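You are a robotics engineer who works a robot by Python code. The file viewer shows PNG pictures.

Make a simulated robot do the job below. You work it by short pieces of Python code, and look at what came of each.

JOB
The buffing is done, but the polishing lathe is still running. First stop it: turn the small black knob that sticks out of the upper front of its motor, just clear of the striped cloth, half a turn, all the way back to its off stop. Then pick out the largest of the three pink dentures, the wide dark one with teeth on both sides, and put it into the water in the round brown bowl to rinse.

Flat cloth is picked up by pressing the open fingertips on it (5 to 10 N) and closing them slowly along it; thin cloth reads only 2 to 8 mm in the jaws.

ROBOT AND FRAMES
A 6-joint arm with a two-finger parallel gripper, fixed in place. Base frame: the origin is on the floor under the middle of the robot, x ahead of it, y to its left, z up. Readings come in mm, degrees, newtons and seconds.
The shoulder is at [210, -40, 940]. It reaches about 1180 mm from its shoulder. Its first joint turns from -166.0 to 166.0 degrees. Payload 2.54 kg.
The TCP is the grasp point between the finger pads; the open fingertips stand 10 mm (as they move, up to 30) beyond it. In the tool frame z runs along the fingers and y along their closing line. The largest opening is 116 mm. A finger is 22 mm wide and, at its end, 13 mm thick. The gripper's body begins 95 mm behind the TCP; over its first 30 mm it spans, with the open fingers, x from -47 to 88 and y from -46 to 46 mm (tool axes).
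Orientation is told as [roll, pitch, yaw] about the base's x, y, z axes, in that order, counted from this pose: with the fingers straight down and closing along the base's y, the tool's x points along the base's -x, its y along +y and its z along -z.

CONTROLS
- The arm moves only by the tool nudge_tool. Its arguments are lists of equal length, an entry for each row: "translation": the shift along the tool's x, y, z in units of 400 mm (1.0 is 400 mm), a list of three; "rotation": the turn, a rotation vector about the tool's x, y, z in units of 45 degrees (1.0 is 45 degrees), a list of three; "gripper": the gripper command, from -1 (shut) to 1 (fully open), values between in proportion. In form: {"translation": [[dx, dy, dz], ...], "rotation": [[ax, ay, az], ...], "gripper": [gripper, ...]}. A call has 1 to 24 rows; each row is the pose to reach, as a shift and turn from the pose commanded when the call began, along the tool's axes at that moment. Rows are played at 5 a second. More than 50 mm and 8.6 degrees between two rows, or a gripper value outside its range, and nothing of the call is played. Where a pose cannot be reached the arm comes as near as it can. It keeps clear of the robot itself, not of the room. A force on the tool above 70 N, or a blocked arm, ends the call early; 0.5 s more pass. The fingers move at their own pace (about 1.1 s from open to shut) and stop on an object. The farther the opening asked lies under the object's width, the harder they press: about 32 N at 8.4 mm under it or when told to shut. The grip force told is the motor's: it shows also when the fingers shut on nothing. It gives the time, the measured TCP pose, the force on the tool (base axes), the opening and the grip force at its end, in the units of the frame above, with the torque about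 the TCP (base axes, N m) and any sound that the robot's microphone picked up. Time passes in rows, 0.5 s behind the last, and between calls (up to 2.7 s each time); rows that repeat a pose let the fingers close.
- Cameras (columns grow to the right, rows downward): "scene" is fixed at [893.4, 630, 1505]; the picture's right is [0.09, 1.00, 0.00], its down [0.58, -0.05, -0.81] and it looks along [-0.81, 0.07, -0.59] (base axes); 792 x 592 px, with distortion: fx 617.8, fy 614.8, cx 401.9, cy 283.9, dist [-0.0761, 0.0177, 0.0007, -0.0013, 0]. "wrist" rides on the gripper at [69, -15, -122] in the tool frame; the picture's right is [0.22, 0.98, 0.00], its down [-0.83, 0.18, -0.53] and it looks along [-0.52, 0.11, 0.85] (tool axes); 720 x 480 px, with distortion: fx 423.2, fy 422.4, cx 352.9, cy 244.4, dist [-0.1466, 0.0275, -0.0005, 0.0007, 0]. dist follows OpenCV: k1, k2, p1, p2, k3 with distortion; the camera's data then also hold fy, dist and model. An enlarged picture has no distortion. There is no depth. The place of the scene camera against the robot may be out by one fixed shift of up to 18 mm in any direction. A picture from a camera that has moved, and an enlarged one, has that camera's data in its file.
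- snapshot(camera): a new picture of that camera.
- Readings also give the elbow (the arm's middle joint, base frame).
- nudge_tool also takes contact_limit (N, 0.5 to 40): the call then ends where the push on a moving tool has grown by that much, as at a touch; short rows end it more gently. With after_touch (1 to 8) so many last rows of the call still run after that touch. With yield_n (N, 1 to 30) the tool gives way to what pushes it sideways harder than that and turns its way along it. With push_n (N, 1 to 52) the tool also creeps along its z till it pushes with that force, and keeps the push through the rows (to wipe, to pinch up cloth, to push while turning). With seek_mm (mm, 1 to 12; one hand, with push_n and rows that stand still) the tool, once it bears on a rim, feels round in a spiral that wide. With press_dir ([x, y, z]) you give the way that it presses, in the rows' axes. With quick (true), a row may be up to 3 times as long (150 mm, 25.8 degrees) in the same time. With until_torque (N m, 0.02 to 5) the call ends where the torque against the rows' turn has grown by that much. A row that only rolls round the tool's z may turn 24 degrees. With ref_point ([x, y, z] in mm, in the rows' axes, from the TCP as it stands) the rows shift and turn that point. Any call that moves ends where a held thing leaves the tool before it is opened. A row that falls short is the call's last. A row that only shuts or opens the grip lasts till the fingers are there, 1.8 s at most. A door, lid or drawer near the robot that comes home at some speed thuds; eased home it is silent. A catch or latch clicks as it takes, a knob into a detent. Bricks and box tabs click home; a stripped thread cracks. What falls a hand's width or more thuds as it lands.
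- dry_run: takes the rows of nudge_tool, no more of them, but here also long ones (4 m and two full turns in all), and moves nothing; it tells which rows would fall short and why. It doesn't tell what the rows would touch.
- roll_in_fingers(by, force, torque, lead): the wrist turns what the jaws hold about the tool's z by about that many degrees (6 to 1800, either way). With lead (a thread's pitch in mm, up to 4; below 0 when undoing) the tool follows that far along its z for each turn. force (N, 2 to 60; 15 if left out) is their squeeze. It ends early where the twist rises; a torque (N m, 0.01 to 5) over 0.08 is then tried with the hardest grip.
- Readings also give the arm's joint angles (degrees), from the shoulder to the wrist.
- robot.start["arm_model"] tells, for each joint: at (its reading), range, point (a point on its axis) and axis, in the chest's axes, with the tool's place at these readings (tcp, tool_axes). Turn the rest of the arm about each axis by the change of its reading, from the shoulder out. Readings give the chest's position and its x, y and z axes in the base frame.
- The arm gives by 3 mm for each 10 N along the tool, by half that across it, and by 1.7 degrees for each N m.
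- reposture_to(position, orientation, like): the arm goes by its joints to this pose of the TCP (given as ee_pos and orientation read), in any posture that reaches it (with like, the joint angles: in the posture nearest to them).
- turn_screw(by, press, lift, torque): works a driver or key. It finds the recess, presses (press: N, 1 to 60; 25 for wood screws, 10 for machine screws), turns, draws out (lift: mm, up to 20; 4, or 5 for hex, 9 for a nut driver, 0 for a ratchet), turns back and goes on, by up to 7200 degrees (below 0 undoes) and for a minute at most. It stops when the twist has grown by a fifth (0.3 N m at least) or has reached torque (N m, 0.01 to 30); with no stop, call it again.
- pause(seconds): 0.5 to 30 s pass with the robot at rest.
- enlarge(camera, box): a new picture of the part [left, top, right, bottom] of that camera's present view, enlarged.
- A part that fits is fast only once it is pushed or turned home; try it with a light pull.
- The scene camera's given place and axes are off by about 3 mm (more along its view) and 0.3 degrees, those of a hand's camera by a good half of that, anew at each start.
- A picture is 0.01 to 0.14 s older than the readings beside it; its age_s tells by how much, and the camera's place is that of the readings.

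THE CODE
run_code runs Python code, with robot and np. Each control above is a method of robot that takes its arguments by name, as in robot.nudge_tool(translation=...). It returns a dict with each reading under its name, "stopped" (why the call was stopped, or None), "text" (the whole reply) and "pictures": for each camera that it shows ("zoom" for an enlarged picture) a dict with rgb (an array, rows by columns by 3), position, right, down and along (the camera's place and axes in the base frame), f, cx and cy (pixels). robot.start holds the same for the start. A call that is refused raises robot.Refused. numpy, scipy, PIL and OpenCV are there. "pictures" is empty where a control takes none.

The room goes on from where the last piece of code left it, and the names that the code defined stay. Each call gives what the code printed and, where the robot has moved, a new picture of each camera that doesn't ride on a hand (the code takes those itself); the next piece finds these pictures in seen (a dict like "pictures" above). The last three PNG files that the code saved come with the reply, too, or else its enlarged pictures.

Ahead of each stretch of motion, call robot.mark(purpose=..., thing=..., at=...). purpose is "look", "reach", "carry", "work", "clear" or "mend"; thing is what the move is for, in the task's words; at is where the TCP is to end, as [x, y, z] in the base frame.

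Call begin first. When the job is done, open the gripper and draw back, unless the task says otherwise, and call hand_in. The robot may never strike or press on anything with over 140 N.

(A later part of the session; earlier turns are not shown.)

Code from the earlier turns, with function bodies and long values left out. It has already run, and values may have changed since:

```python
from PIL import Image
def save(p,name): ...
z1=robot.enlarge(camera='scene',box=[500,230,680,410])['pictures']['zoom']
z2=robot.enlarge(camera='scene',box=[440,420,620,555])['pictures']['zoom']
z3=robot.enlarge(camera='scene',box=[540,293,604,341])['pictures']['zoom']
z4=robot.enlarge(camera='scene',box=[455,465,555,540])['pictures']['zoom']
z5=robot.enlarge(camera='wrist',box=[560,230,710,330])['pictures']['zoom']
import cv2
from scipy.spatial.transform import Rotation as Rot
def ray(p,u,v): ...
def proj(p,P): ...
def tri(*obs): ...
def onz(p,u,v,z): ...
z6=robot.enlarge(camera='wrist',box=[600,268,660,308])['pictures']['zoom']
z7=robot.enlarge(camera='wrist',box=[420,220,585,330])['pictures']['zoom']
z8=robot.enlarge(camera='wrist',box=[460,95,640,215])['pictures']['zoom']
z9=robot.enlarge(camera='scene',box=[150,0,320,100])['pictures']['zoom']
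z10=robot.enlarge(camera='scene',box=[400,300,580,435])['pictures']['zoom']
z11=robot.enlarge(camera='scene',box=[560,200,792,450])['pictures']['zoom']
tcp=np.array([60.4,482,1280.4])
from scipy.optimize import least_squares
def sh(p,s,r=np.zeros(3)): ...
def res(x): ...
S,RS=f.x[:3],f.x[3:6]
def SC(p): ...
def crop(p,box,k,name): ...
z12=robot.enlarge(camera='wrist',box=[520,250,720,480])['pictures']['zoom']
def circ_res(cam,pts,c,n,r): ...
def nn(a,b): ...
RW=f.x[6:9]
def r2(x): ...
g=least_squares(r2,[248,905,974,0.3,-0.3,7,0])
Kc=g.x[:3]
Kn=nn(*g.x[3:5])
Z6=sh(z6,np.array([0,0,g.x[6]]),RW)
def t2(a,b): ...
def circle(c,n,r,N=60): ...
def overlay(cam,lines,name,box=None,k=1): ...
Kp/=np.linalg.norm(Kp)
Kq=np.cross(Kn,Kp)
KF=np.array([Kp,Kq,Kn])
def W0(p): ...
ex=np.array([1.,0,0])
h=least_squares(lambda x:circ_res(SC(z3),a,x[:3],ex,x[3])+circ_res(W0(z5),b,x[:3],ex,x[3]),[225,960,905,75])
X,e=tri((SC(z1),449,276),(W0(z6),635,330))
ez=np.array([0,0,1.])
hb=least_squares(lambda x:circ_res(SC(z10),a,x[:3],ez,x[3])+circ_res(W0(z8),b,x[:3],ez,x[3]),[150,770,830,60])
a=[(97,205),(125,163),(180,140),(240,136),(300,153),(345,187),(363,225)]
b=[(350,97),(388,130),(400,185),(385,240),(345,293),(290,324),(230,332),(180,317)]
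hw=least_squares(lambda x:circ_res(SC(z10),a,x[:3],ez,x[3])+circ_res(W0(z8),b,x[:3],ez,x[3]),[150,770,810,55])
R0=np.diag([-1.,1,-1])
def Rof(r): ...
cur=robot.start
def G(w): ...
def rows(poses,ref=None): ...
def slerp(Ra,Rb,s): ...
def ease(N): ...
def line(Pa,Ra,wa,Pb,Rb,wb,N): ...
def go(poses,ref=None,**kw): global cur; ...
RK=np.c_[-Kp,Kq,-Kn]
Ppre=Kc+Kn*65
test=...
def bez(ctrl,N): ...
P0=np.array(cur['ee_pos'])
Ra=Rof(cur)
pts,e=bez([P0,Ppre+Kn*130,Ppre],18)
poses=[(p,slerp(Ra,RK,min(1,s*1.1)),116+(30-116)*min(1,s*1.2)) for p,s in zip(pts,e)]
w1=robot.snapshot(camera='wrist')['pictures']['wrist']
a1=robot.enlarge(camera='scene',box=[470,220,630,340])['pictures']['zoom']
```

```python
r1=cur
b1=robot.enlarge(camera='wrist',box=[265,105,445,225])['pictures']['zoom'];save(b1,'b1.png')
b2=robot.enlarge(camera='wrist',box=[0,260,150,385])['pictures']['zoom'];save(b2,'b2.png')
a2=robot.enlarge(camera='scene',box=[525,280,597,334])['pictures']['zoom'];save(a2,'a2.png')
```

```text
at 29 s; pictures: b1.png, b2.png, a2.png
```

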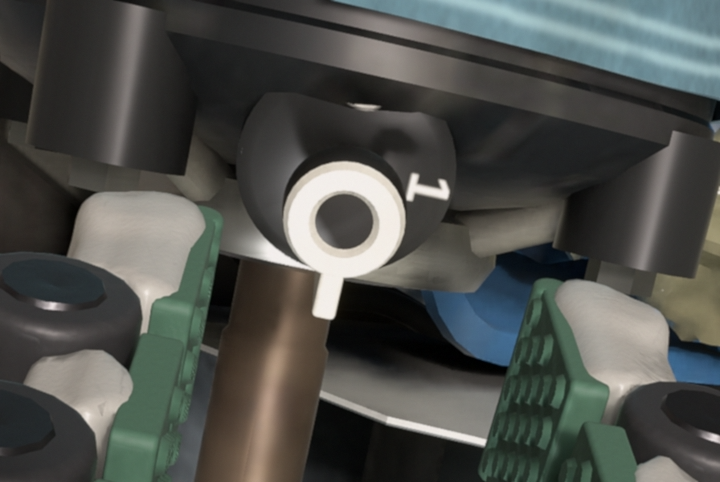

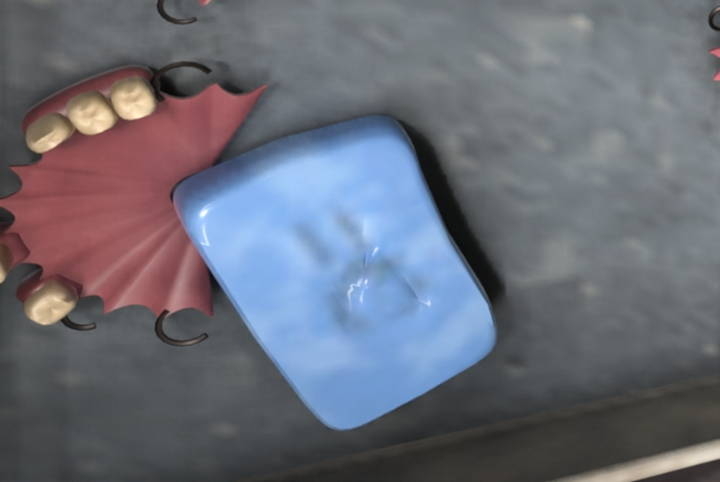

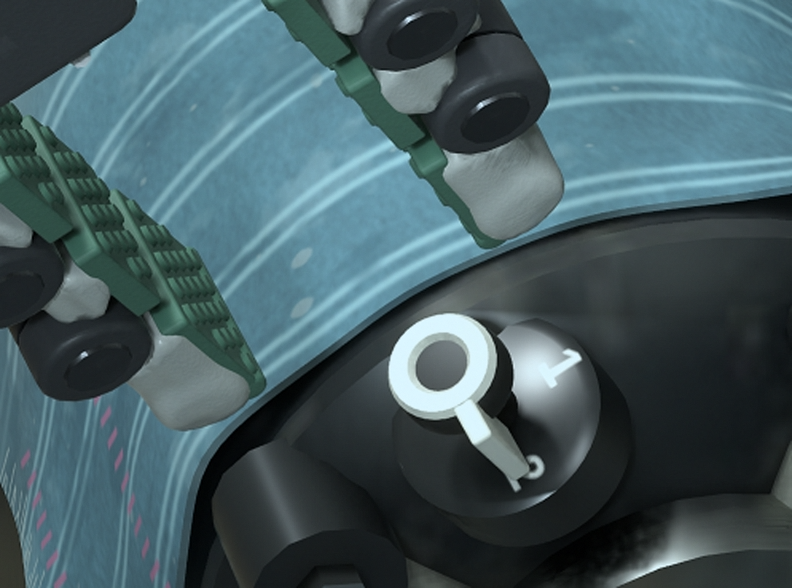

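```python
r0=robot.start
def pose(r): return np.array(r['ee_pos']),Rof(r)
def wc(p,r,x):
    P,R=pose(r);return sh(p,R@x[6:9],R@x[9:12])
def cam(p,r,x): return sh(p,x[:3],x[3:6]) if r is None else wc(p,r,x)
k3=proj(SC(z3),Kc)[0];k6=proj(Z6,Kc)[0]
OBS={'knob':[(z3,None,*k3),(z6,r0,*k6),(b1,r1,344,222.5)],
'one':[(z3,None,446,253),(z6,r0,389,219),(b1,r1,428,190)],
'ptr':[(z3,None,358.8,333.8),(z6,r0,223,312.5),(b1,r1,322.5,318)],
'brush':[(z10,None,297,437),(z8,r0,179,424),(w1,r1,22.5,63.5)],
'bolt':[(z10,None,494,173),(z8,r0,545,188)],
'bolt2':[(z10,None,587,441),(w1,r1,175,106.5)],
'trayFL':[(z2,None,70,22),(z7,r0,252,65)],'trayNL':[(z2,None,168,525),(z7,r0,100,410)],
'tooth':[(z4,None,219,326),(z7,r0,173,297),(b2,r1,46,306)],
'tipA':[(z4,None,351,137),(z7,r0,272,234),(b2,r1,267,85)],
'claspA':[(z4,None,298,112),(b2,r1,210,71)],
'hood':[(z11,None,284,129),(w1,r1,608,342)]}
keys=list(OBS)
def bres(x):
    out=[];pts=x[14:].reshape(-1,3)
    for k,X in zip(keys,pts):
        for p,r,u,v in OBS[k]:
            c=cam(p,r,x);d=np.linalg.norm(X-c['position'])
            sig=np.hypot(d/p['f']*1.0,0.5)
            out+=list((proj(c,X)[0]-[u,v])*d/p['f']/sig)
    hh,zt=x[12:14]
    P,R=pose(r1)
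    for p,r,t,uv in [(b1,r1,[hh,-16,zt],(215,210)),(b1,r1,[hh,16,zt],(540,280)),(a2,None,[-hh,-16,zt],(262,388)),(a2,None,[-hh,16,zt],(487,248))]:
        c=cam(p,r,x);X=P+R@t;d=np.linalg.norm(X-c['position']);out+=list((proj(c,X)[0]-uv)*d/p['f']/0.5)
    Pz=proj(cam(z9,None,x),[tcp+[0,57.8,-10],tcp+[0,-57.8,-10]])
    out+=list(((Pz-np.array([[627,372],[216,382]]))/3.5/np.array([1,2])).ravel())
    out+=list(x[:3]/10)+list(x[3:6]/0.3)+list(x[6:9]/1.5)+list(x[9:12]/0.2)+[(hh-6)/3]
    return np.array(out)
x0=np.r_[S,RS,np.zeros(6),6,28,np.concatenate([tri(*[(SC(p) if r is None else p,u,v) for p,r,u,v in OBS[k]])[0] for k in keys])]
B=least_squares(bres,x0,loss='soft_l1');XB=B.x;print(XB[:14]);print(B.fun.round(1))
for k,X in zip(keys,XB[14:].reshape(-1,3)): print(k,X)
P,R=pose(r1);print('knob in tool',R.T@(XB[14:17]-P))
cb=cam(b1,r1,XB);K1=XB[14:17]
overlay(cb,[circle(K1,Kn,6.7),np.array([K1,K1-30*Kn]),circle(K1-7*Kn,Kn,7.2),circle(K1-18*Kn,Kn,14.2)],'c1.png')
```

```text
[-4.512 -2.826  0.437 -0.299  0.085  0.234 -0.184  0.708  0.622 -0.07
  0.083  0.048 11.568 30.108]
[ 0.2 -0.3 -0.1 -0.2 -0.2  0.2  0.4 -0.2 -0.   0.3 -0.6 -0.4  0.3 -0.1
 -0.2  0.2 -0.1 -0.4  0.   0.   0.2 -0.1 -0.3  0.1 -0.2  0.2  0.2  0.1
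 -0.6  0.2  1.3  0.1 -0.2  0.1  0.3  0.   0.6 -0.2 -1.  -0.1 -1.3  0.
 -0.2  0.3  0.6 -0.1  0.2 -0.   0.4 -0.7 -0.2  0.5  0.1 -0.  -0.1 -0.
 -0.2  1.5  0.9 -0.1  0.1  0.3 -0.  -0.2  0.3 -0.2 -0.1 -0.  -0.6  0.
  0.2  0.3 -0.5 -0.3  0.  -1.   0.3  0.8 -0.1  0.5  0.4 -0.4  0.4  0.2
  1.9]
knob [247.635 904.153 975.106]
one [242.163 923.029 968.537]
ptr [259.393 906.894 971.753]
brush [229.419 781.825 793.069]
bolt [ 94.512 885.784 794.337]
bolt2 [241.012 885.595 793.355]
trayFL [290.053 750.242 809.522]
trayNL [478.99  750.616 808.005]
tooth [420.078 768.204 793.493]
tipA [380.195 801.361 788.16 ]
claspA [375.332 792.396 789.961]
hood [ 287.984  938.957 1095.686]
knob in tool [-0.327 -1.096 66.119]
at 29 s; pictures: c1.png
```

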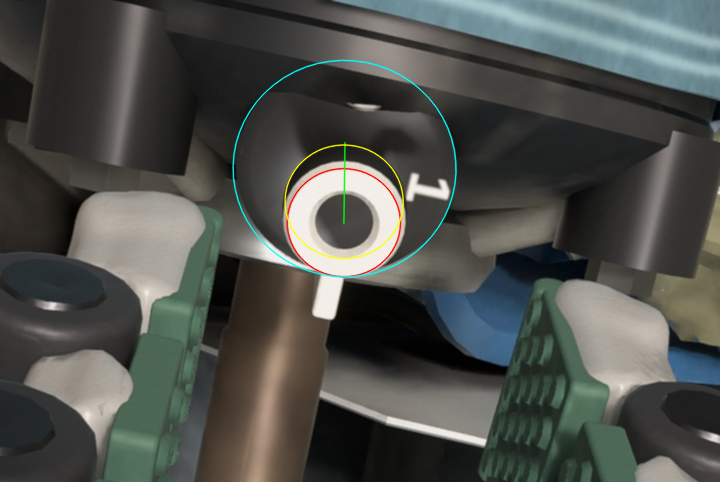

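```python
P,R=pose(cur)
Pg=K1+Kn*19.5
robot.mark(purpose='reach',thing='small black knob of the polishing lathe',at=Pg.tolist())
poses=[(p,r,23) for p,r,w in line(P,R,23,Pg,RK,23,7)]
go(poses)
b3=robot.enlarge(camera='wrist',box=[265,155,445,275])['pictures']['zoom'];save(b3,'b3.png')
a3=robot.enlarge(camera='scene',box=[525,280,605,340])['pictures']['zoom'];save(a3,'a3.png')
P,R=pose(cur);print(R.T@(K1-P))
```

```text
t: 30.3
ee_pos: [253.6, 892.1, 989.8]
orientation: [40.0, 13.3, 11.0]
ft_force: [-0.8, -0.4, -1.0]
wrist_torque: [0.0, -0.01, 0.0]
gripper_width: 22.9
grasp_force: 0.2
joint angles: [-81.6, 43.4, 0.0, 103.0, 27.0, 56.6, 67.2]
elbow: [256.1, 263.5, 1265.1]
joints allow a turn about the tool's z of: [100.0, -240.0]
chest position: [210.6, 1.2, 939.3]
chest axes: [[1.0, 0.0, -0.0005], [0.0, 1.0, -0.0022], [0.0005, 0.0022, 1.0]]
stopped None
[ 0.08   0.218 19.917]
at 31 s; pictures: scene, b3.png, a3.png
```

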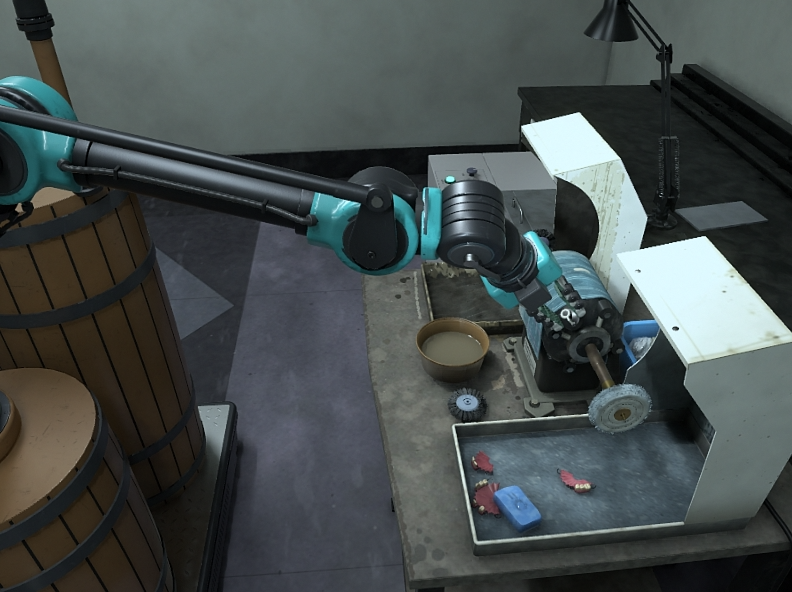

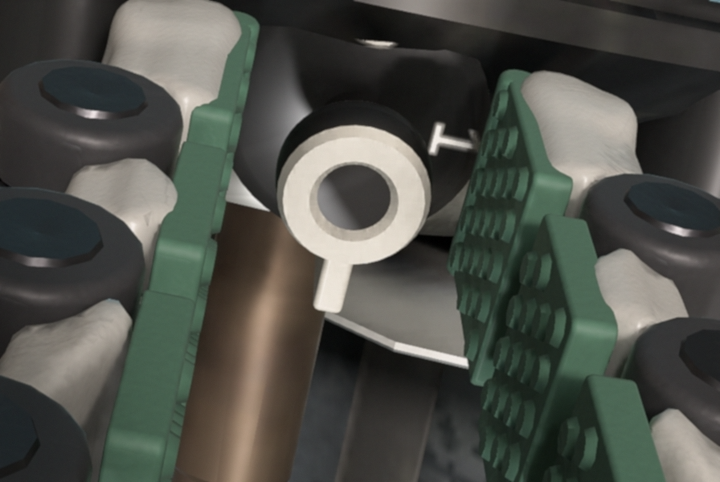

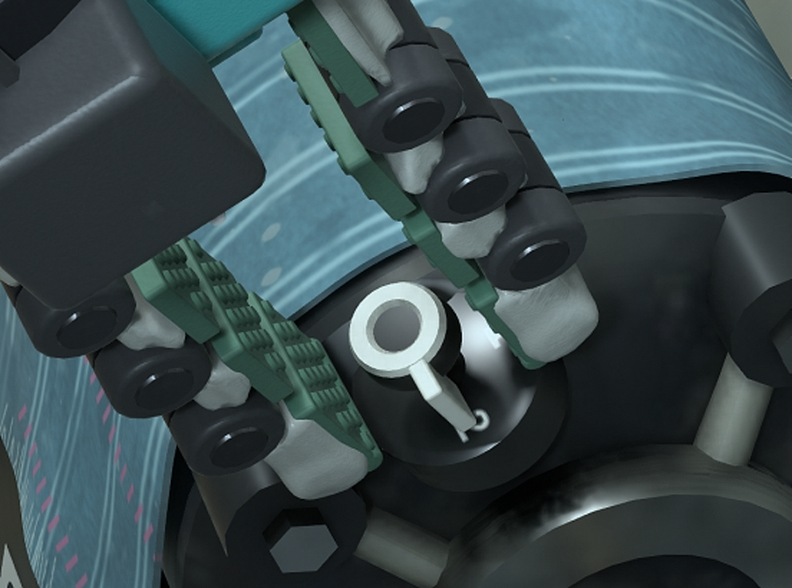

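```python
r2_=cur
print(proj(cam(b3,cur,XB),K1))
P,R=pose(cur)
go([(P,R,5)])
b4=robot.enlarge(camera='wrist',box=[265,155,445,275])['pictures']['zoom'];save(b4,'b4.png')
```

```text
[[354.757 192.928]]
t: 34.4
ee_pos: [253.4, 891.9, 988.3]
orientation: [40.0, 13.3, 11.0]
ft_force: [-0.1, 0.3, -0.8]
mean force: [0.37, 0.08, 0.11]
wrist_torque: [-0.02, 0.0, 0.0]
gripper_width: 14.5
grasp_force: 29.0
joint angles: [-81.6, 43.5, 0.0, 103.0, 27.1, 56.6, 67.2]
elbow: [256.1, 263.5, 1265.1]
joints allow a turn about the tool's z of: [100.0, -240.0]
chest position: [210.6, 1.2, 939.3]
chest axes: [[1.0, 0.0, -0.0005], [0.0, 1.0, -0.0021], [0.0005, 0.0021, 1.0]]
stopped None
at 35 s; pictures: scene, b4.png
```

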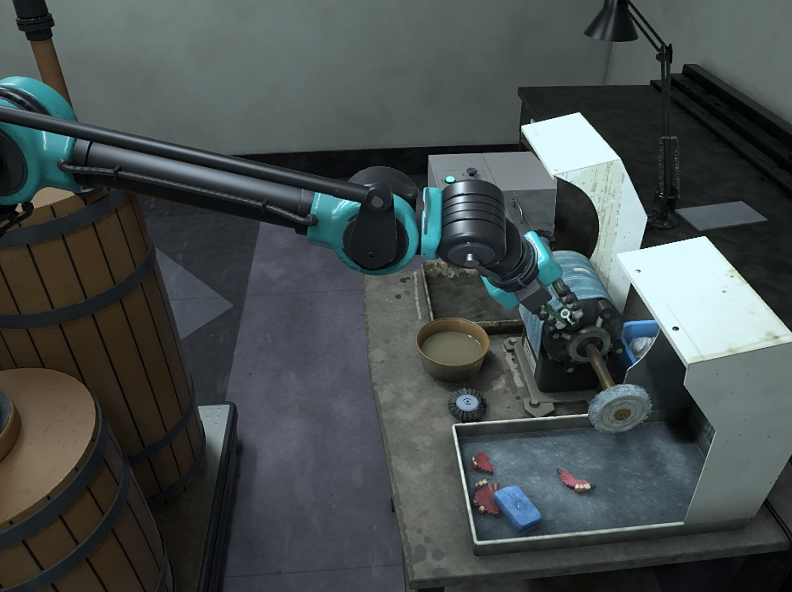

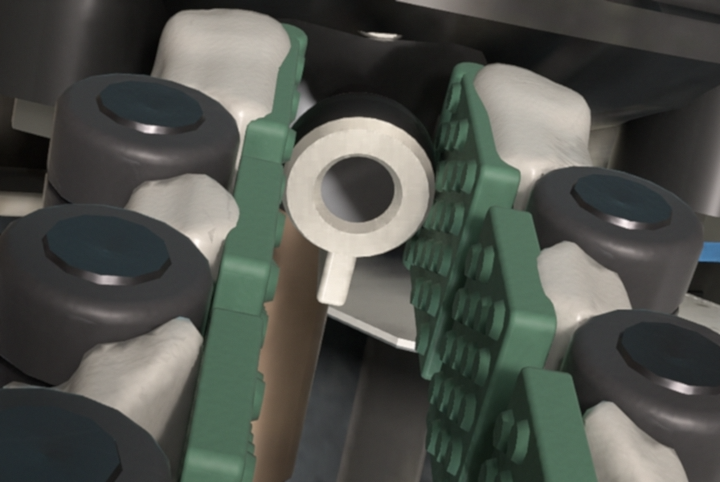

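```python
r3=cur
P,R=pose(cur)
steps=[4,8,12,14,14,14,14,14,14,14,12,10,8,6,5,4,3,3,2.5,2.5,2,2,2,2]
ang=np.cumsum(steps);print(ang)
robot.mark(purpose='work',thing='small black knob of the polishing lathe',at=P.tolist())
go([(P,R@Rot.from_euler('z',-a,degrees=True).as_matrix(),5) for a in ang],until_torque=0.2)
P2,R2=pose(cur);print('turned',np.degrees(Rot.from_matrix(R.T@R2).as_rotvec()),'torque about n',np.array(cur['wrist_torque'])@Kn)
b5=robot.enlarge(camera='wrist',box=[245,130,475,285])['pictures']['zoom'];save(b5,'b5.png')
a5=robot.enlarge(camera='scene',box=[525,280,605,340])['pictures']['zoom'];save(a5,'a5.png')
```

```text
[  4.   12.   24.   38.   52.   66.   80.   94.  108.  122.  134.  144.
 152.  158.  163.  167.  170.  173.  175.5 178.  180.  182.  184.  186. ]
t: 40.2
ee_pos: [253.1, 891.9, 988.4]
orientation: [-40.8, -10.6, -165.3]
ft_force: [-0.3, -1.2, -0.4]
wrist_torque: [0.0, 0.02, 0.0]
gripper_width: 14.5
grasp_force: 28.9
joint angles: [-81.5, 43.6, 0.0, 103.0, 27.4, 56.8, -117.6]
elbow: [256.1, 263.5, 1265.1]
joints allow a turn about the tool's z of: [290.0, -50.0]
chest position: [210.6, 1.2, 939.3]
chest axes: [[1.0, 0.0, -0.0005], [0.0, 1.0, -0.0022], [0.0005, 0.0022, 1.0]]
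heard: click, click
stopped in row 24: the torque grew by the amount asked; the commanded pose is now the measured one
stopped stopped in row 24: the torque grew by the amount asked; the commanded pose is now the measured one
turned [  0.446   0.051 175.493] torque about n -0.01192810790026458
at 40 s; pictures: scene, b5.png, a5.png
```

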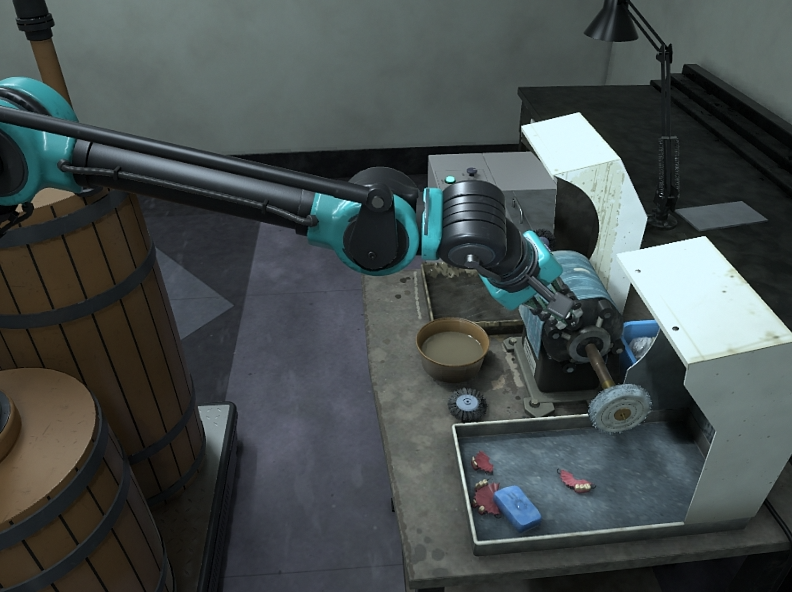

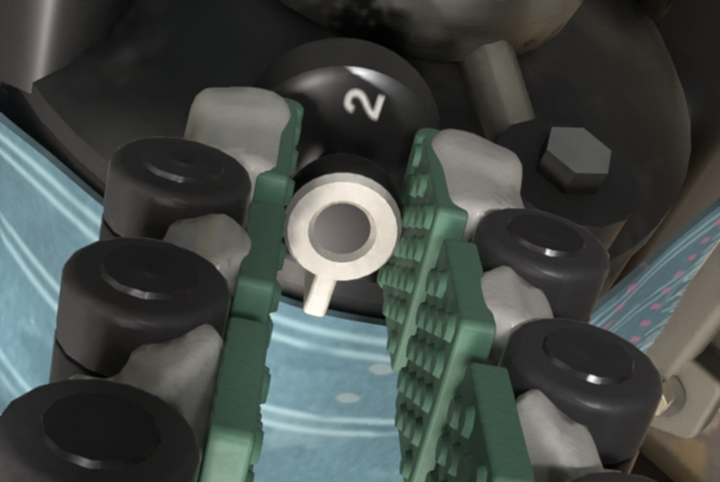

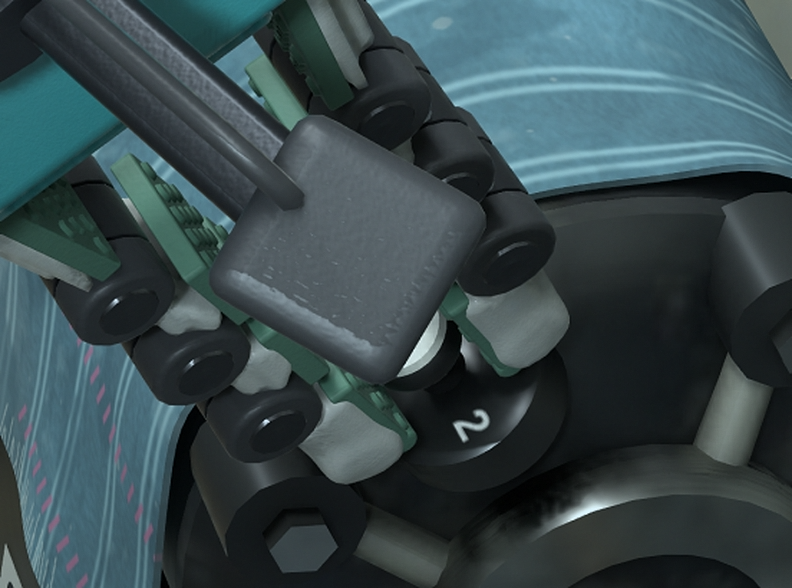

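```python
r4=cur
c5=cam(b5,r4,XB)
def onplane(c,u,v,P,n):
    o,d=ray(c,u,v);return o+d*((P-o)@n)/(d@n)
cc=onplane(c5,342,232,K1,Kn);pp=onplane(c5,313,315,K1-0.7*Kn,Kn);d=KF@(pp-cc);print(KF@(cc-K1),d,np.degrees(np.arctan2(d[1],d[0])))
Z4=cam(z4,None,XB);B2=cam(b2,r1,XB);Z7=cam(z7,r0,XB);Z2=cam(z2,None,XB)
F={'t1':[(Z4,183,146),(B2,47,138),(Z7,203,236)],'t2':[(Z4,211,134),(B2,91,117),(Z7,218,233)],'t3':[(Z4,240,122),(B2,132,101),(Z7,233,230)],
'tooth':[(Z4,219,326),(B2,46,306),(Z7,173,297)],'incis':[(Z4,162,270),(Z7,167,283)],
'tipA':[(Z4,351,137),(B2,267,85)],'tipA2':[(Z4,305,133),(B2,216,84)],'tipB':[(Z4,366,391),(B2,212,316)],'claspB':[(Z4,363,403),(B2,206,336)],
'claspBmid':[(Z4,338,412),(B2,178,344)],'claspC':[(Z4,260,374),(B2,94,326)],'front1':[(Z4,160,212),(B2,9,167)],'cusp':[(Z4,268,371),(B2,105,313)],
'soap1':[(Z4,315,215),(B2,188,205),(Z7,230,275)],'soap2':[(Z4,483,164),(B2,402,135),(Z7,312,262)],'soap3':[(Z4,670,410),(B2,494,345),(Z7,313,370)],'soap4':[(Z4,528,465),(B2,338,428),(Z7,246,385)]}
FP={}
for k,o in F.items():
    FP[k],e=tri(*o);print(k,FP[k],e)
w2=robot.snapshot(camera='wrist')['pictures']['wrist'];save(w2,'w2.png')
a6=robot.enlarge(camera='scene',box=[462,472,530,523])['pictures']['zoom'];save(a6,'a6.png')
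```

```text
[ 0.077 -3.325  0.   ] [-12.739  -0.022  -0.7  ] -179.8992789472772
t1 [384.282 768.881 794.787] [0.24, 0.25, 0.34]
t2 [381.492 774.837 793.975] [0.06, 0.16, 0.13]
t3 [378.992 780.734 793.479] [0.13, 0.02, 0.11]
tooth [420.065 768.388 793.378] [0.48, 0.38, 0.19]
incis [410.42  760.682 796.991] [0.37, 0.37]
tipA [380.064 801.38  787.984] [0.05, 0.05]
tipA2 [378.825 793.232 788.454] [0.19, 0.19]
tipB [431.233 792.865 787.883] [0.06, 0.06]
claspB [434.616 791.61  789.675] [0.11, 0.11]
claspBmid [435.657 787.142 789.215] [0.19, 0.19]
claspC [427.902 774.76  790.259] [0.03, 0.03]
front1 [392.796 763.712 788.171] [0.05, 0.05]
cusp [426.356 776.522 788.578] [0.12, 0.12]
soap1 [401.284 788.675 795.457] [1.01, 0.06, 0.99]
soap2 [390.766 823.227 791.711] [0.44, 1.55, 1.29]
soap3 [444.529 842.602 797.026] [1.02, 0.73, 1.64]
soap4 [455.566 813.736 801.548] [0.36, 1.05, 1.0]
at 40 s; pictures: w2.png, a6.png
```

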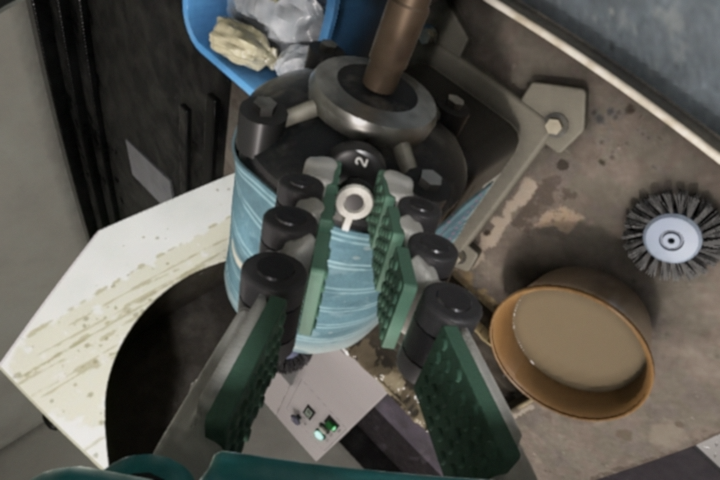

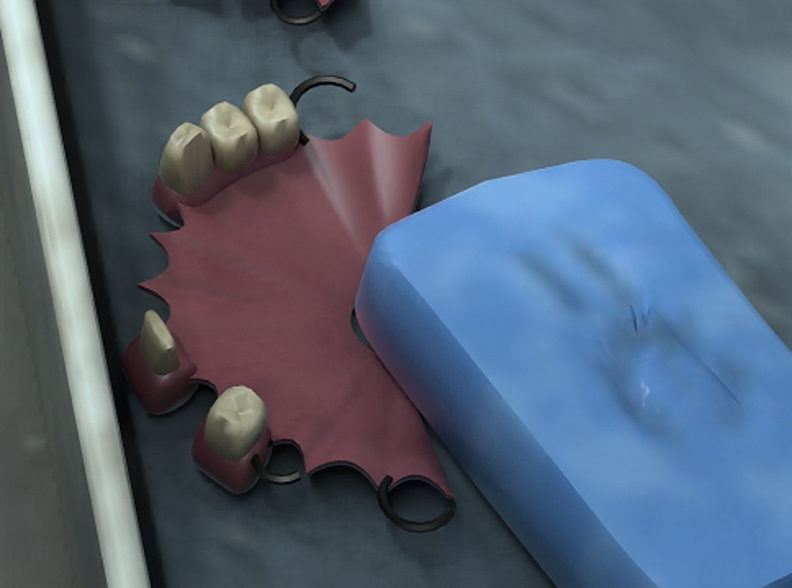

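```python
for p,r,uv in[(b3,r2_,(355,198)),(b4,r3,(358,190)),(b5,r4,(342,232))]:
    P,R=pose(r);print(R.T@(onplane(p,*uv,P+R[:,2]*19.5,R[:,2])-P), R.T@(p['position']-P))
def ortho(c,z,x0=330,x1=480,y0=735,y1=855,k=6):
    ys,xs=np.meshgrid(np.arange(y0,y1,1/k),np.arange(x0,x1,1/k))
    q=proj(c,np.c_[xs.ravel(),ys.ravel(),np.full(xs.size,z)]).astype('float32')
    im=cv2.remap(c['rgb'].astype('uint8'),q[:,0].reshape(xs.shape),q[:,1].reshape(xs.shape),cv2.INTER_CUBIC)
    for x in range(int(np.ceil(x0/10)*10),x1,10):
        cv2.putText(im,str(x),(0,(x-x0)*k+4),0,0.4,(255,255,0),1)
        for y in range(int(np.ceil(y0/10)*10),y1,10): cv2.circle(im,((y-y0)*k,(x-x0)*k),1,(255,255,0),-1)
    for y in range(int(np.ceil(y0/10)*10),y1,10): cv2.putText(im,str(y),((y-y0)*k-12,22),0,0.4,(255,255,0),1)
    return im
Image.fromarray(np.hstack([ortho(Z2,788.5),ortho(B2,788.5)])).save('o1.png')
def Rdown(yaw): return Rot.from_euler('z',yaw,degrees=True).as_matrix()@R0
P,R=pose(cur)
print(robot.dry_run(**rows([(P+Kn*45,R,30),(np.array([404,780,885]),Rdown(90),76),(np.array([404,780,808]),Rdown(90),76),(np.array([404,780,900]),Rdown(90),50),(np.array([127,773,900]),Rdown(90),50),(np.array([127,773,815]),Rdown(90),50)]))['text'])
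```

```text
[-0.565 -0.441 19.5  ] [  68.861  -16.203 -121.656]
[-0.121  0.565 19.5  ] [  68.983  -15.609 -122.729]
[-0.564  1.429 19.5  ] [  69.634  -14.551 -122.788]
every row is in reach
at 40 s; pictures: scene, o1.png
```

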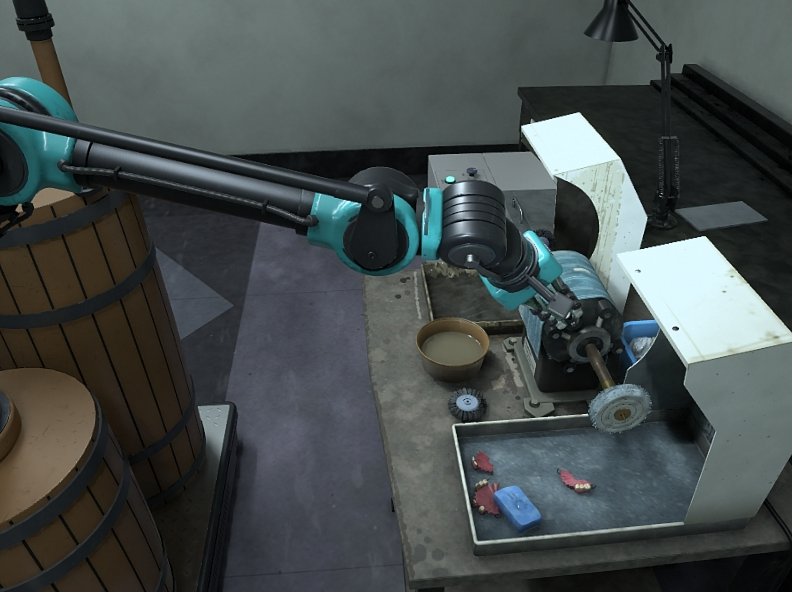

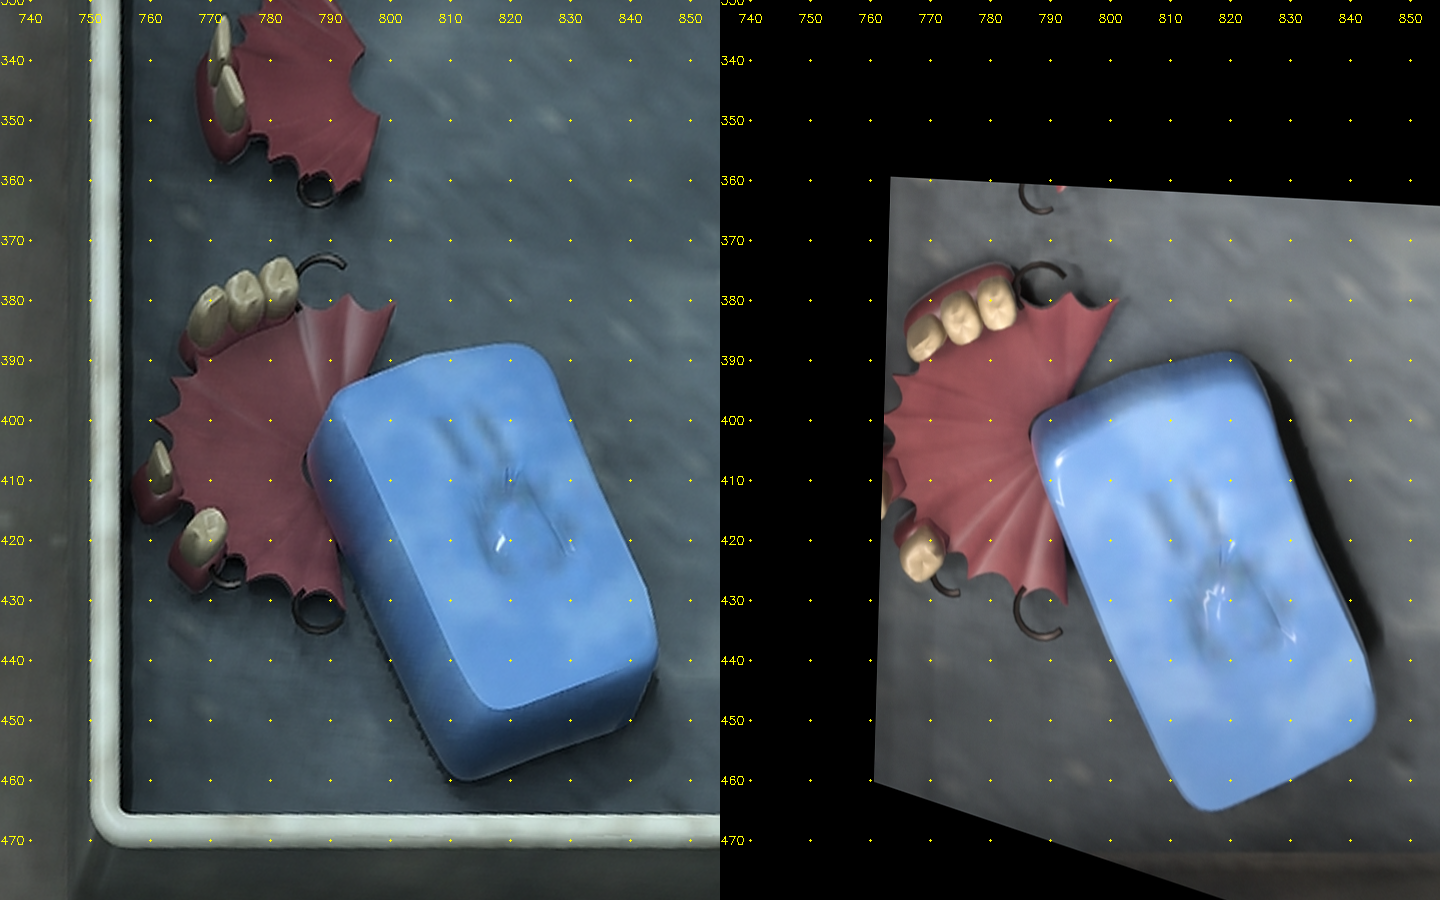

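```python
P,R=pose(cur)
Pb=P+Kn*35
robot.mark(purpose='clear',thing='small black knob of the polishing lathe',at=Pb.tolist())
go([(P,R,23)]+line(P,R,23,Pb,R,23,3))
P,R=pose(cur)
Ph=np.array([406.5,777,866.]);RD=Rdown(97)
robot.mark(purpose='reach',thing='largest pink denture',at=[406.5,777,812])
pts,e=bez([P,P+Kn*50,Ph+[0,0,120],Ph],23)
poses=[(p,slerp(R,RD,s),23+(70-23)*np.clip((s-0.1)/0.6,0,1)) for p,s in zip(pts,e)]
print(np.degrees(Rot.from_matrix(R.T@RD).magnitude()))
go(poses)
r5=cur
w3=robot.snapshot(camera='wrist')['pictures']['wrist'];save(w3,'w3.png')
b6=robot.enlarge(camera='wrist',box=[215,50,495,237])['pictures']['zoom'];save(b6,'b6.png')
a7=robot.enlarge(camera='scene',box=[540,293,604,341])['pictures']['zoom'];save(a7,'a7.png')
```

```text
t: 41.8
ee_pos: [263.9, 870.6, 1015.7]
orientation: [-40.7, -10.7, -165.3]
ft_force: [-1.6, -0.1, 1.0]
wrist_torque: [0.01, 0.02, 0.02]
gripper_width: 23.3
grasp_force: 0.0
joint angles: [-80.5, 40.2, 0.0, 101.7, 28.0, 57.3, -118.5]
elbow: [257.8, 243.3, 1279.4]
joints allow a turn about the tool's z of: [290.0, -50.0]
chest position: [210.6, 1.1, 939.3]
chest axes: [[1.0, 0.0001, -0.0005], [-0.0001, 1.0, -0.002], [0.0005, 0.002, 1.0]]
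stopped None
100.61164821354745
t: 46.7
ee_pos: [406.9, 775.9, 867.7]
orientation: [-0.1, -0.3, 97.0]
ft_force: [-0.1, -0.3, -0.4]
wrist_torque: [-0.02, 0.0, -0.01]
gripper_width: 69.8
grasp_force: 0.0
joint angles: [-76.5, 52.6, 0.0, 104.2, -0.1, 89.5, -20.5]
elbow: [294.7, 303.3, 1212.1]
joints allow a turn about the tool's z of: [190.0, -150.0]
chest position: [210.7, 1.3, 939.3]
chest axes: [[1.0, 0.0, -0.0006], [0.0, 1.0, -0.0022], [0.0006, 0.0022, 1.0]]
stopped None
at 47 s; pictures: scene, w3.png, b6.png, a7.png
```

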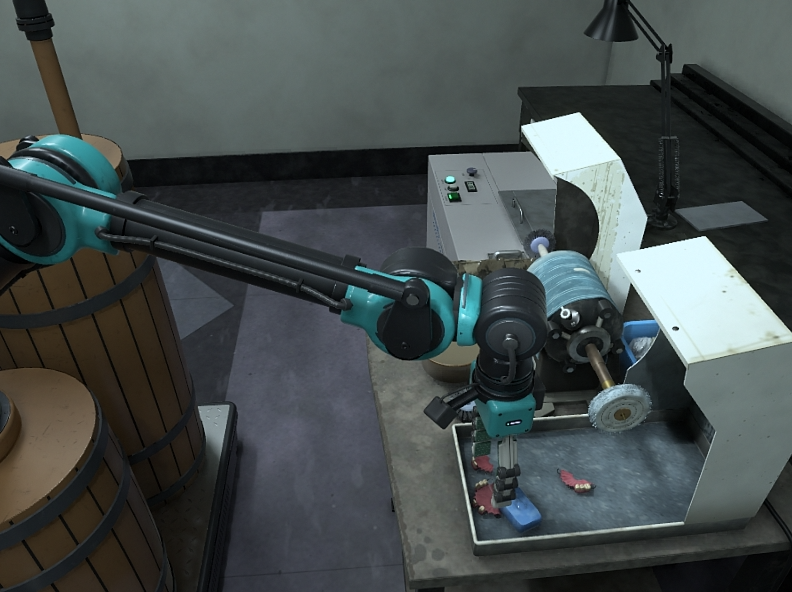

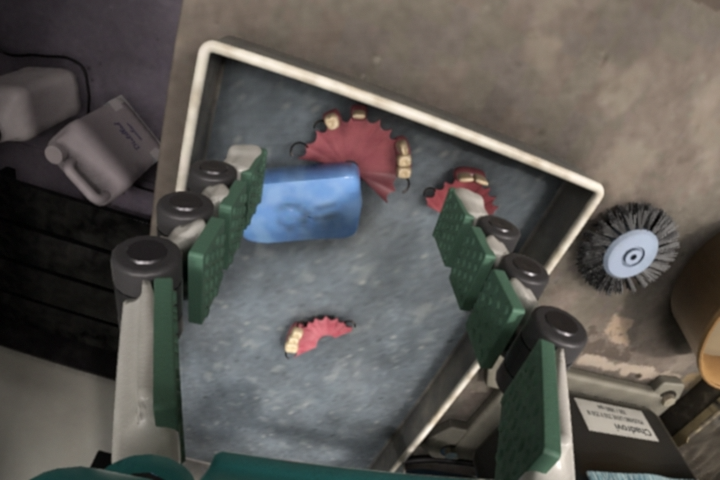

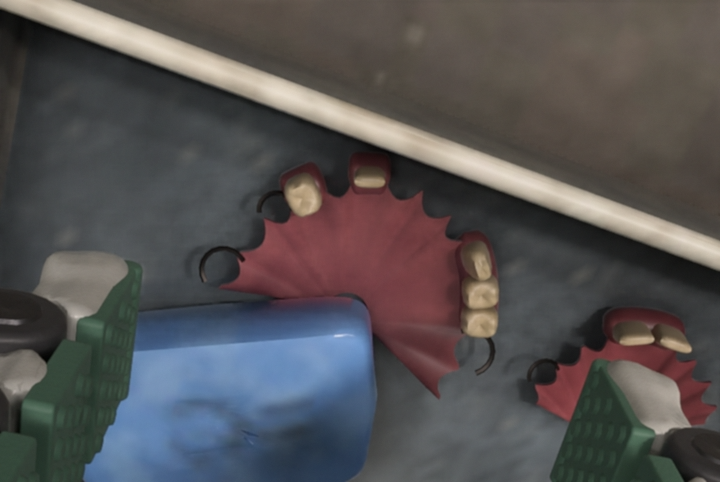

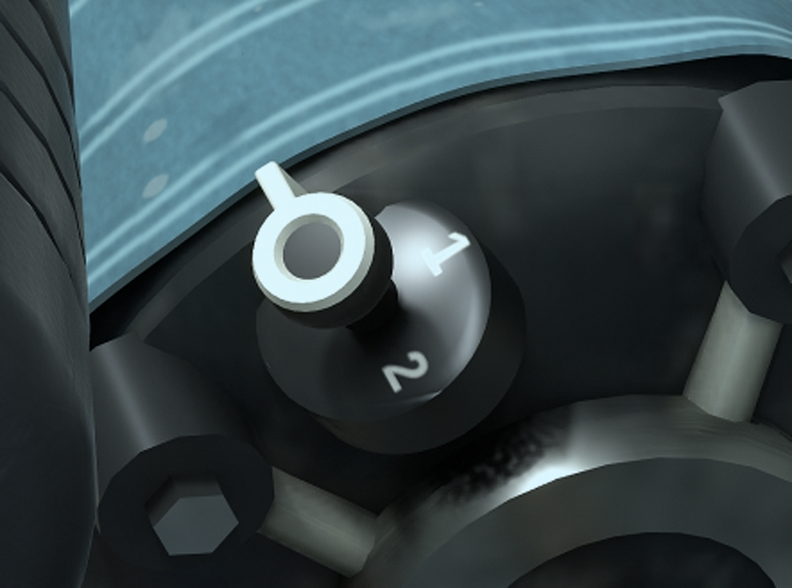

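```python
A7=cam(a7,None,XB);d=KF@(onplane(A7,265,167,K1-0.7*Kn,Kn)-onplane(A7,*k3,K1,Kn));print('pointer',np.degrees(np.arctan2(d[1],d[0])))
B6=cam(b6,r5,XB);W3=cam(w3,r5,XB)
P,R=pose(r5);print(R.T@(b6['position']-P),R.T@(w3['position']-P))
for k,uv in {'t2':(480,296),'t3':(479,325),'tooth':(303,198),'tipA':(439,399),'tipB':(218,287),'claspB':(204,282),'claspC':(260,211),'front1':(452,217),'incis':(370,179)}.items():
    X,e=tri(*F[k],(B6,*uv));print(k,X,e,onz(B6,*uv,FP[k][2])-FP[k])
for uv in[(137,262),(600,361)]:
    print('tip',R.T@(onplane(B6,*uv,P+R[:,0]*11.5,R[:,0])-P))
from scipy.ndimage import gaussian_filter
def patch(c,z,x0,x1,y0,y1,k=3):
    ys,xs=np.meshgrid(np.arange(y0,y1,1/k),np.arange(x0,x1,1/k))
    q=proj(c,np.c_[xs.ravel(),ys.ravel(),np.full(xs.size,z)]).astype('float32')
    im=cv2.remap(c['rgb'].mean(2).astype('float32'),q[:,0].reshape(xs.shape),q[:,1].reshape(xs.shape),cv2.INTER_LINEAR)
    im=gaussian_filter(im,2)-gaussian_filter(im,10);return (im-im.mean())/im.std()
for z in np.arange(776,790,1.): print(z,round(float((patch(Z2,z,366,384,806,850)*patch(B2,z,366,384,806,850)).mean()),2),round(float((patch(Z2,z,345,382,812,865)*patch(W3,z,345,382,812,865)).mean()),2))
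Image.fromarray(ortho(B6,788.5)).save('o1.png')
e1=robot.enlarge(camera='scene',box=[575,375,665,442])['pictures']['zoom']
a8=robot.enlarge(camera='scene',box=[445,420,565,530])['pictures']['zoom'];save(a8,'a8.png')
save(e1,'e1.png')
```

```text
pointer 179.5720311522806
[  67.742  -15.492 -120.429] [  67.742  -15.492 -120.429]
t2 [381.744 774.522 793.526] [0.57, 0.47, 0.43, 1.3] [ 0.952 -1.735  0.   ]
t3 [379.292 780.443 792.953] [0.55, 0.34, 0.62, 1.35] [ 1.133 -1.77   0.   ]
tooth [420.403 767.992 792.995] [1.03, 0.03, 0.49, 1.52] [ 1.008 -1.946  0.   ]
tipA [379.995 800.94  787.332] [0.58, 0.64, 1.11] [ 0.123 -1.949  0.   ]
tipB [431.383 792.356 787.285] [0.78, 0.51, 1.22] [ 0.328 -2.048  0.   ]
claspB [434.57  791.216 789.2  ] [0.42, 0.6, 0.95] [-0.162 -1.605  0.   ]
claspC [427.937 774.117 789.675] [0.82, 0.67, 1.42] [ 0.047 -2.317  0.   ]
front1 [392.621 763.179 787.808] [0.64, 0.57, 1.17] [-0.35 -1.8   0.  ]
incis [410.508 759.829 796.885] [0.5, 1.21, 1.69] [ 0.367 -2.609  0.   ]
tip [ 11.5   -35.028  25.218]
tip [11.5   35.061 23.706]
776.0 -0.02 -0.12
777.0 -0.01 -0.04
778.0 0.01 0.06
779.0 0.06 0.2
780.0 0.14 0.35
781.0 0.29 0.43
782.0 0.5 0.44
783.0 0.6 0.42
784.0 0.28 0.38
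785.0 0.03 0.32
786.0 -0.04 0.25
787.0 -0.06 0.18
788.0 -0.07 0.1
789.0 -0.09 0.04
at 47 s; pictures: o1.png, a8.png, e1.png
```

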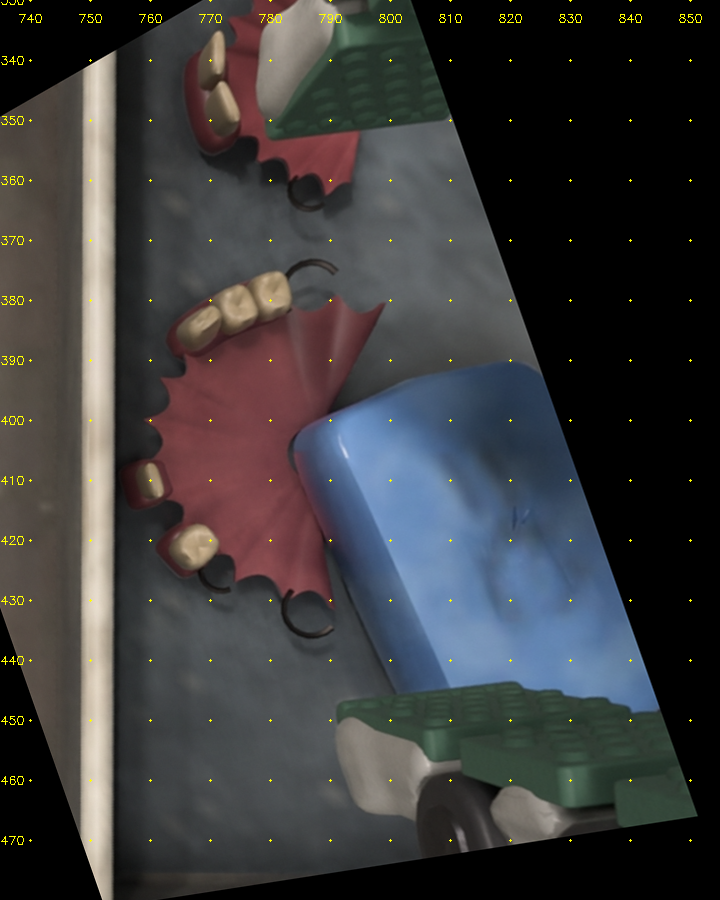

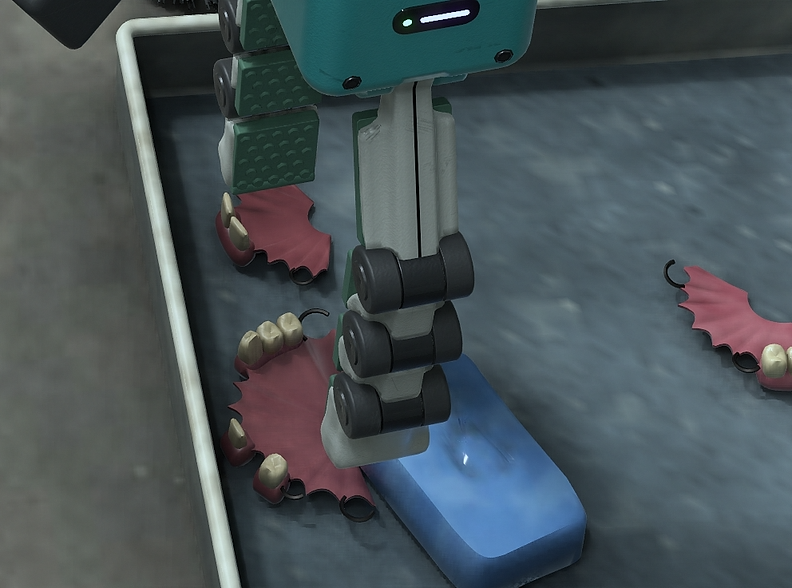

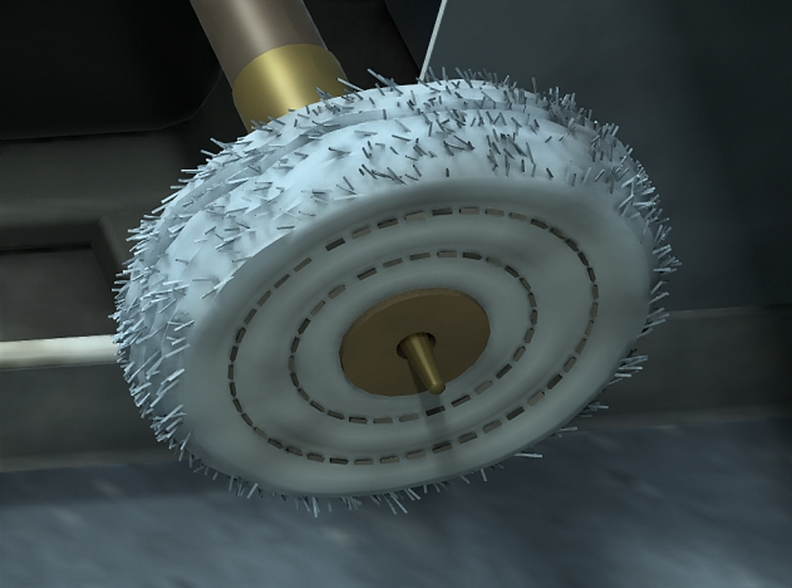

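```python
P,R=pose(r5)
Pc=np.array(b6['position'])-R@np.array([69,-15,-122.]);print(Pc)
dxy=np.array([408.4,777.3])-Pc[:2]
Pg=P+np.r_[dxy,-55.3];RG=Rdown(100);print(Pg)
robot.mark(purpose='reach',thing='largest pink denture',at=Pg.tolist())
N=8
poses=[(np.r_[P[:2]+dxy*min(1,2*s),P[2]+(Pg[2]-P[2])*s],slerp(R,RG,min(1,2*s)),70) for s in np.arange(1,N+1)/N]
go(poses,contact_limit=5)
r6=cur
b7=robot.enlarge(camera='wrist',box=[200,90,530,310])['pictures']['zoom'];save(b7,'b7.png')
a9=robot.enlarge(camera='scene',box=[445,445,565,535])['pictures']['zoom'];save(a9,'a9.png')
e2=robot.enlarge(camera='scene',box=[575,375,665,442])['pictures']['zoom'];save(e2,'e2.png')
```

```text
[407.236 777.217 866.137]
[408.064 775.983 812.4  ]
t: 49.5
ee_pos: [408.4, 777.3, 811.2]
orientation: [0.0, 0.2, 99.8]
ft_force: [0.0, 1.0, 0.6]
wrist_torque: [-0.01, 0.0, -0.02]
gripper_width: 69.8
grasp_force: 0.2
joint angles: [-76.4, 55.6, 0.0, 109.8, -0.1, 90.0, -23.4]
elbow: [294.4, 318.0, 1192.8]
joints allow a turn about the tool's z of: [190.0, -140.0]
chest position: [210.7, 1.3, 939.3]
chest axes: [[1.0, 0.0, -0.0006], [0.0, 1.0, -0.0022], [0.0006, 0.0022, 1.0]]
stopped None
at 49 s; pictures: scene, b7.png, a9.png, e2.png
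```

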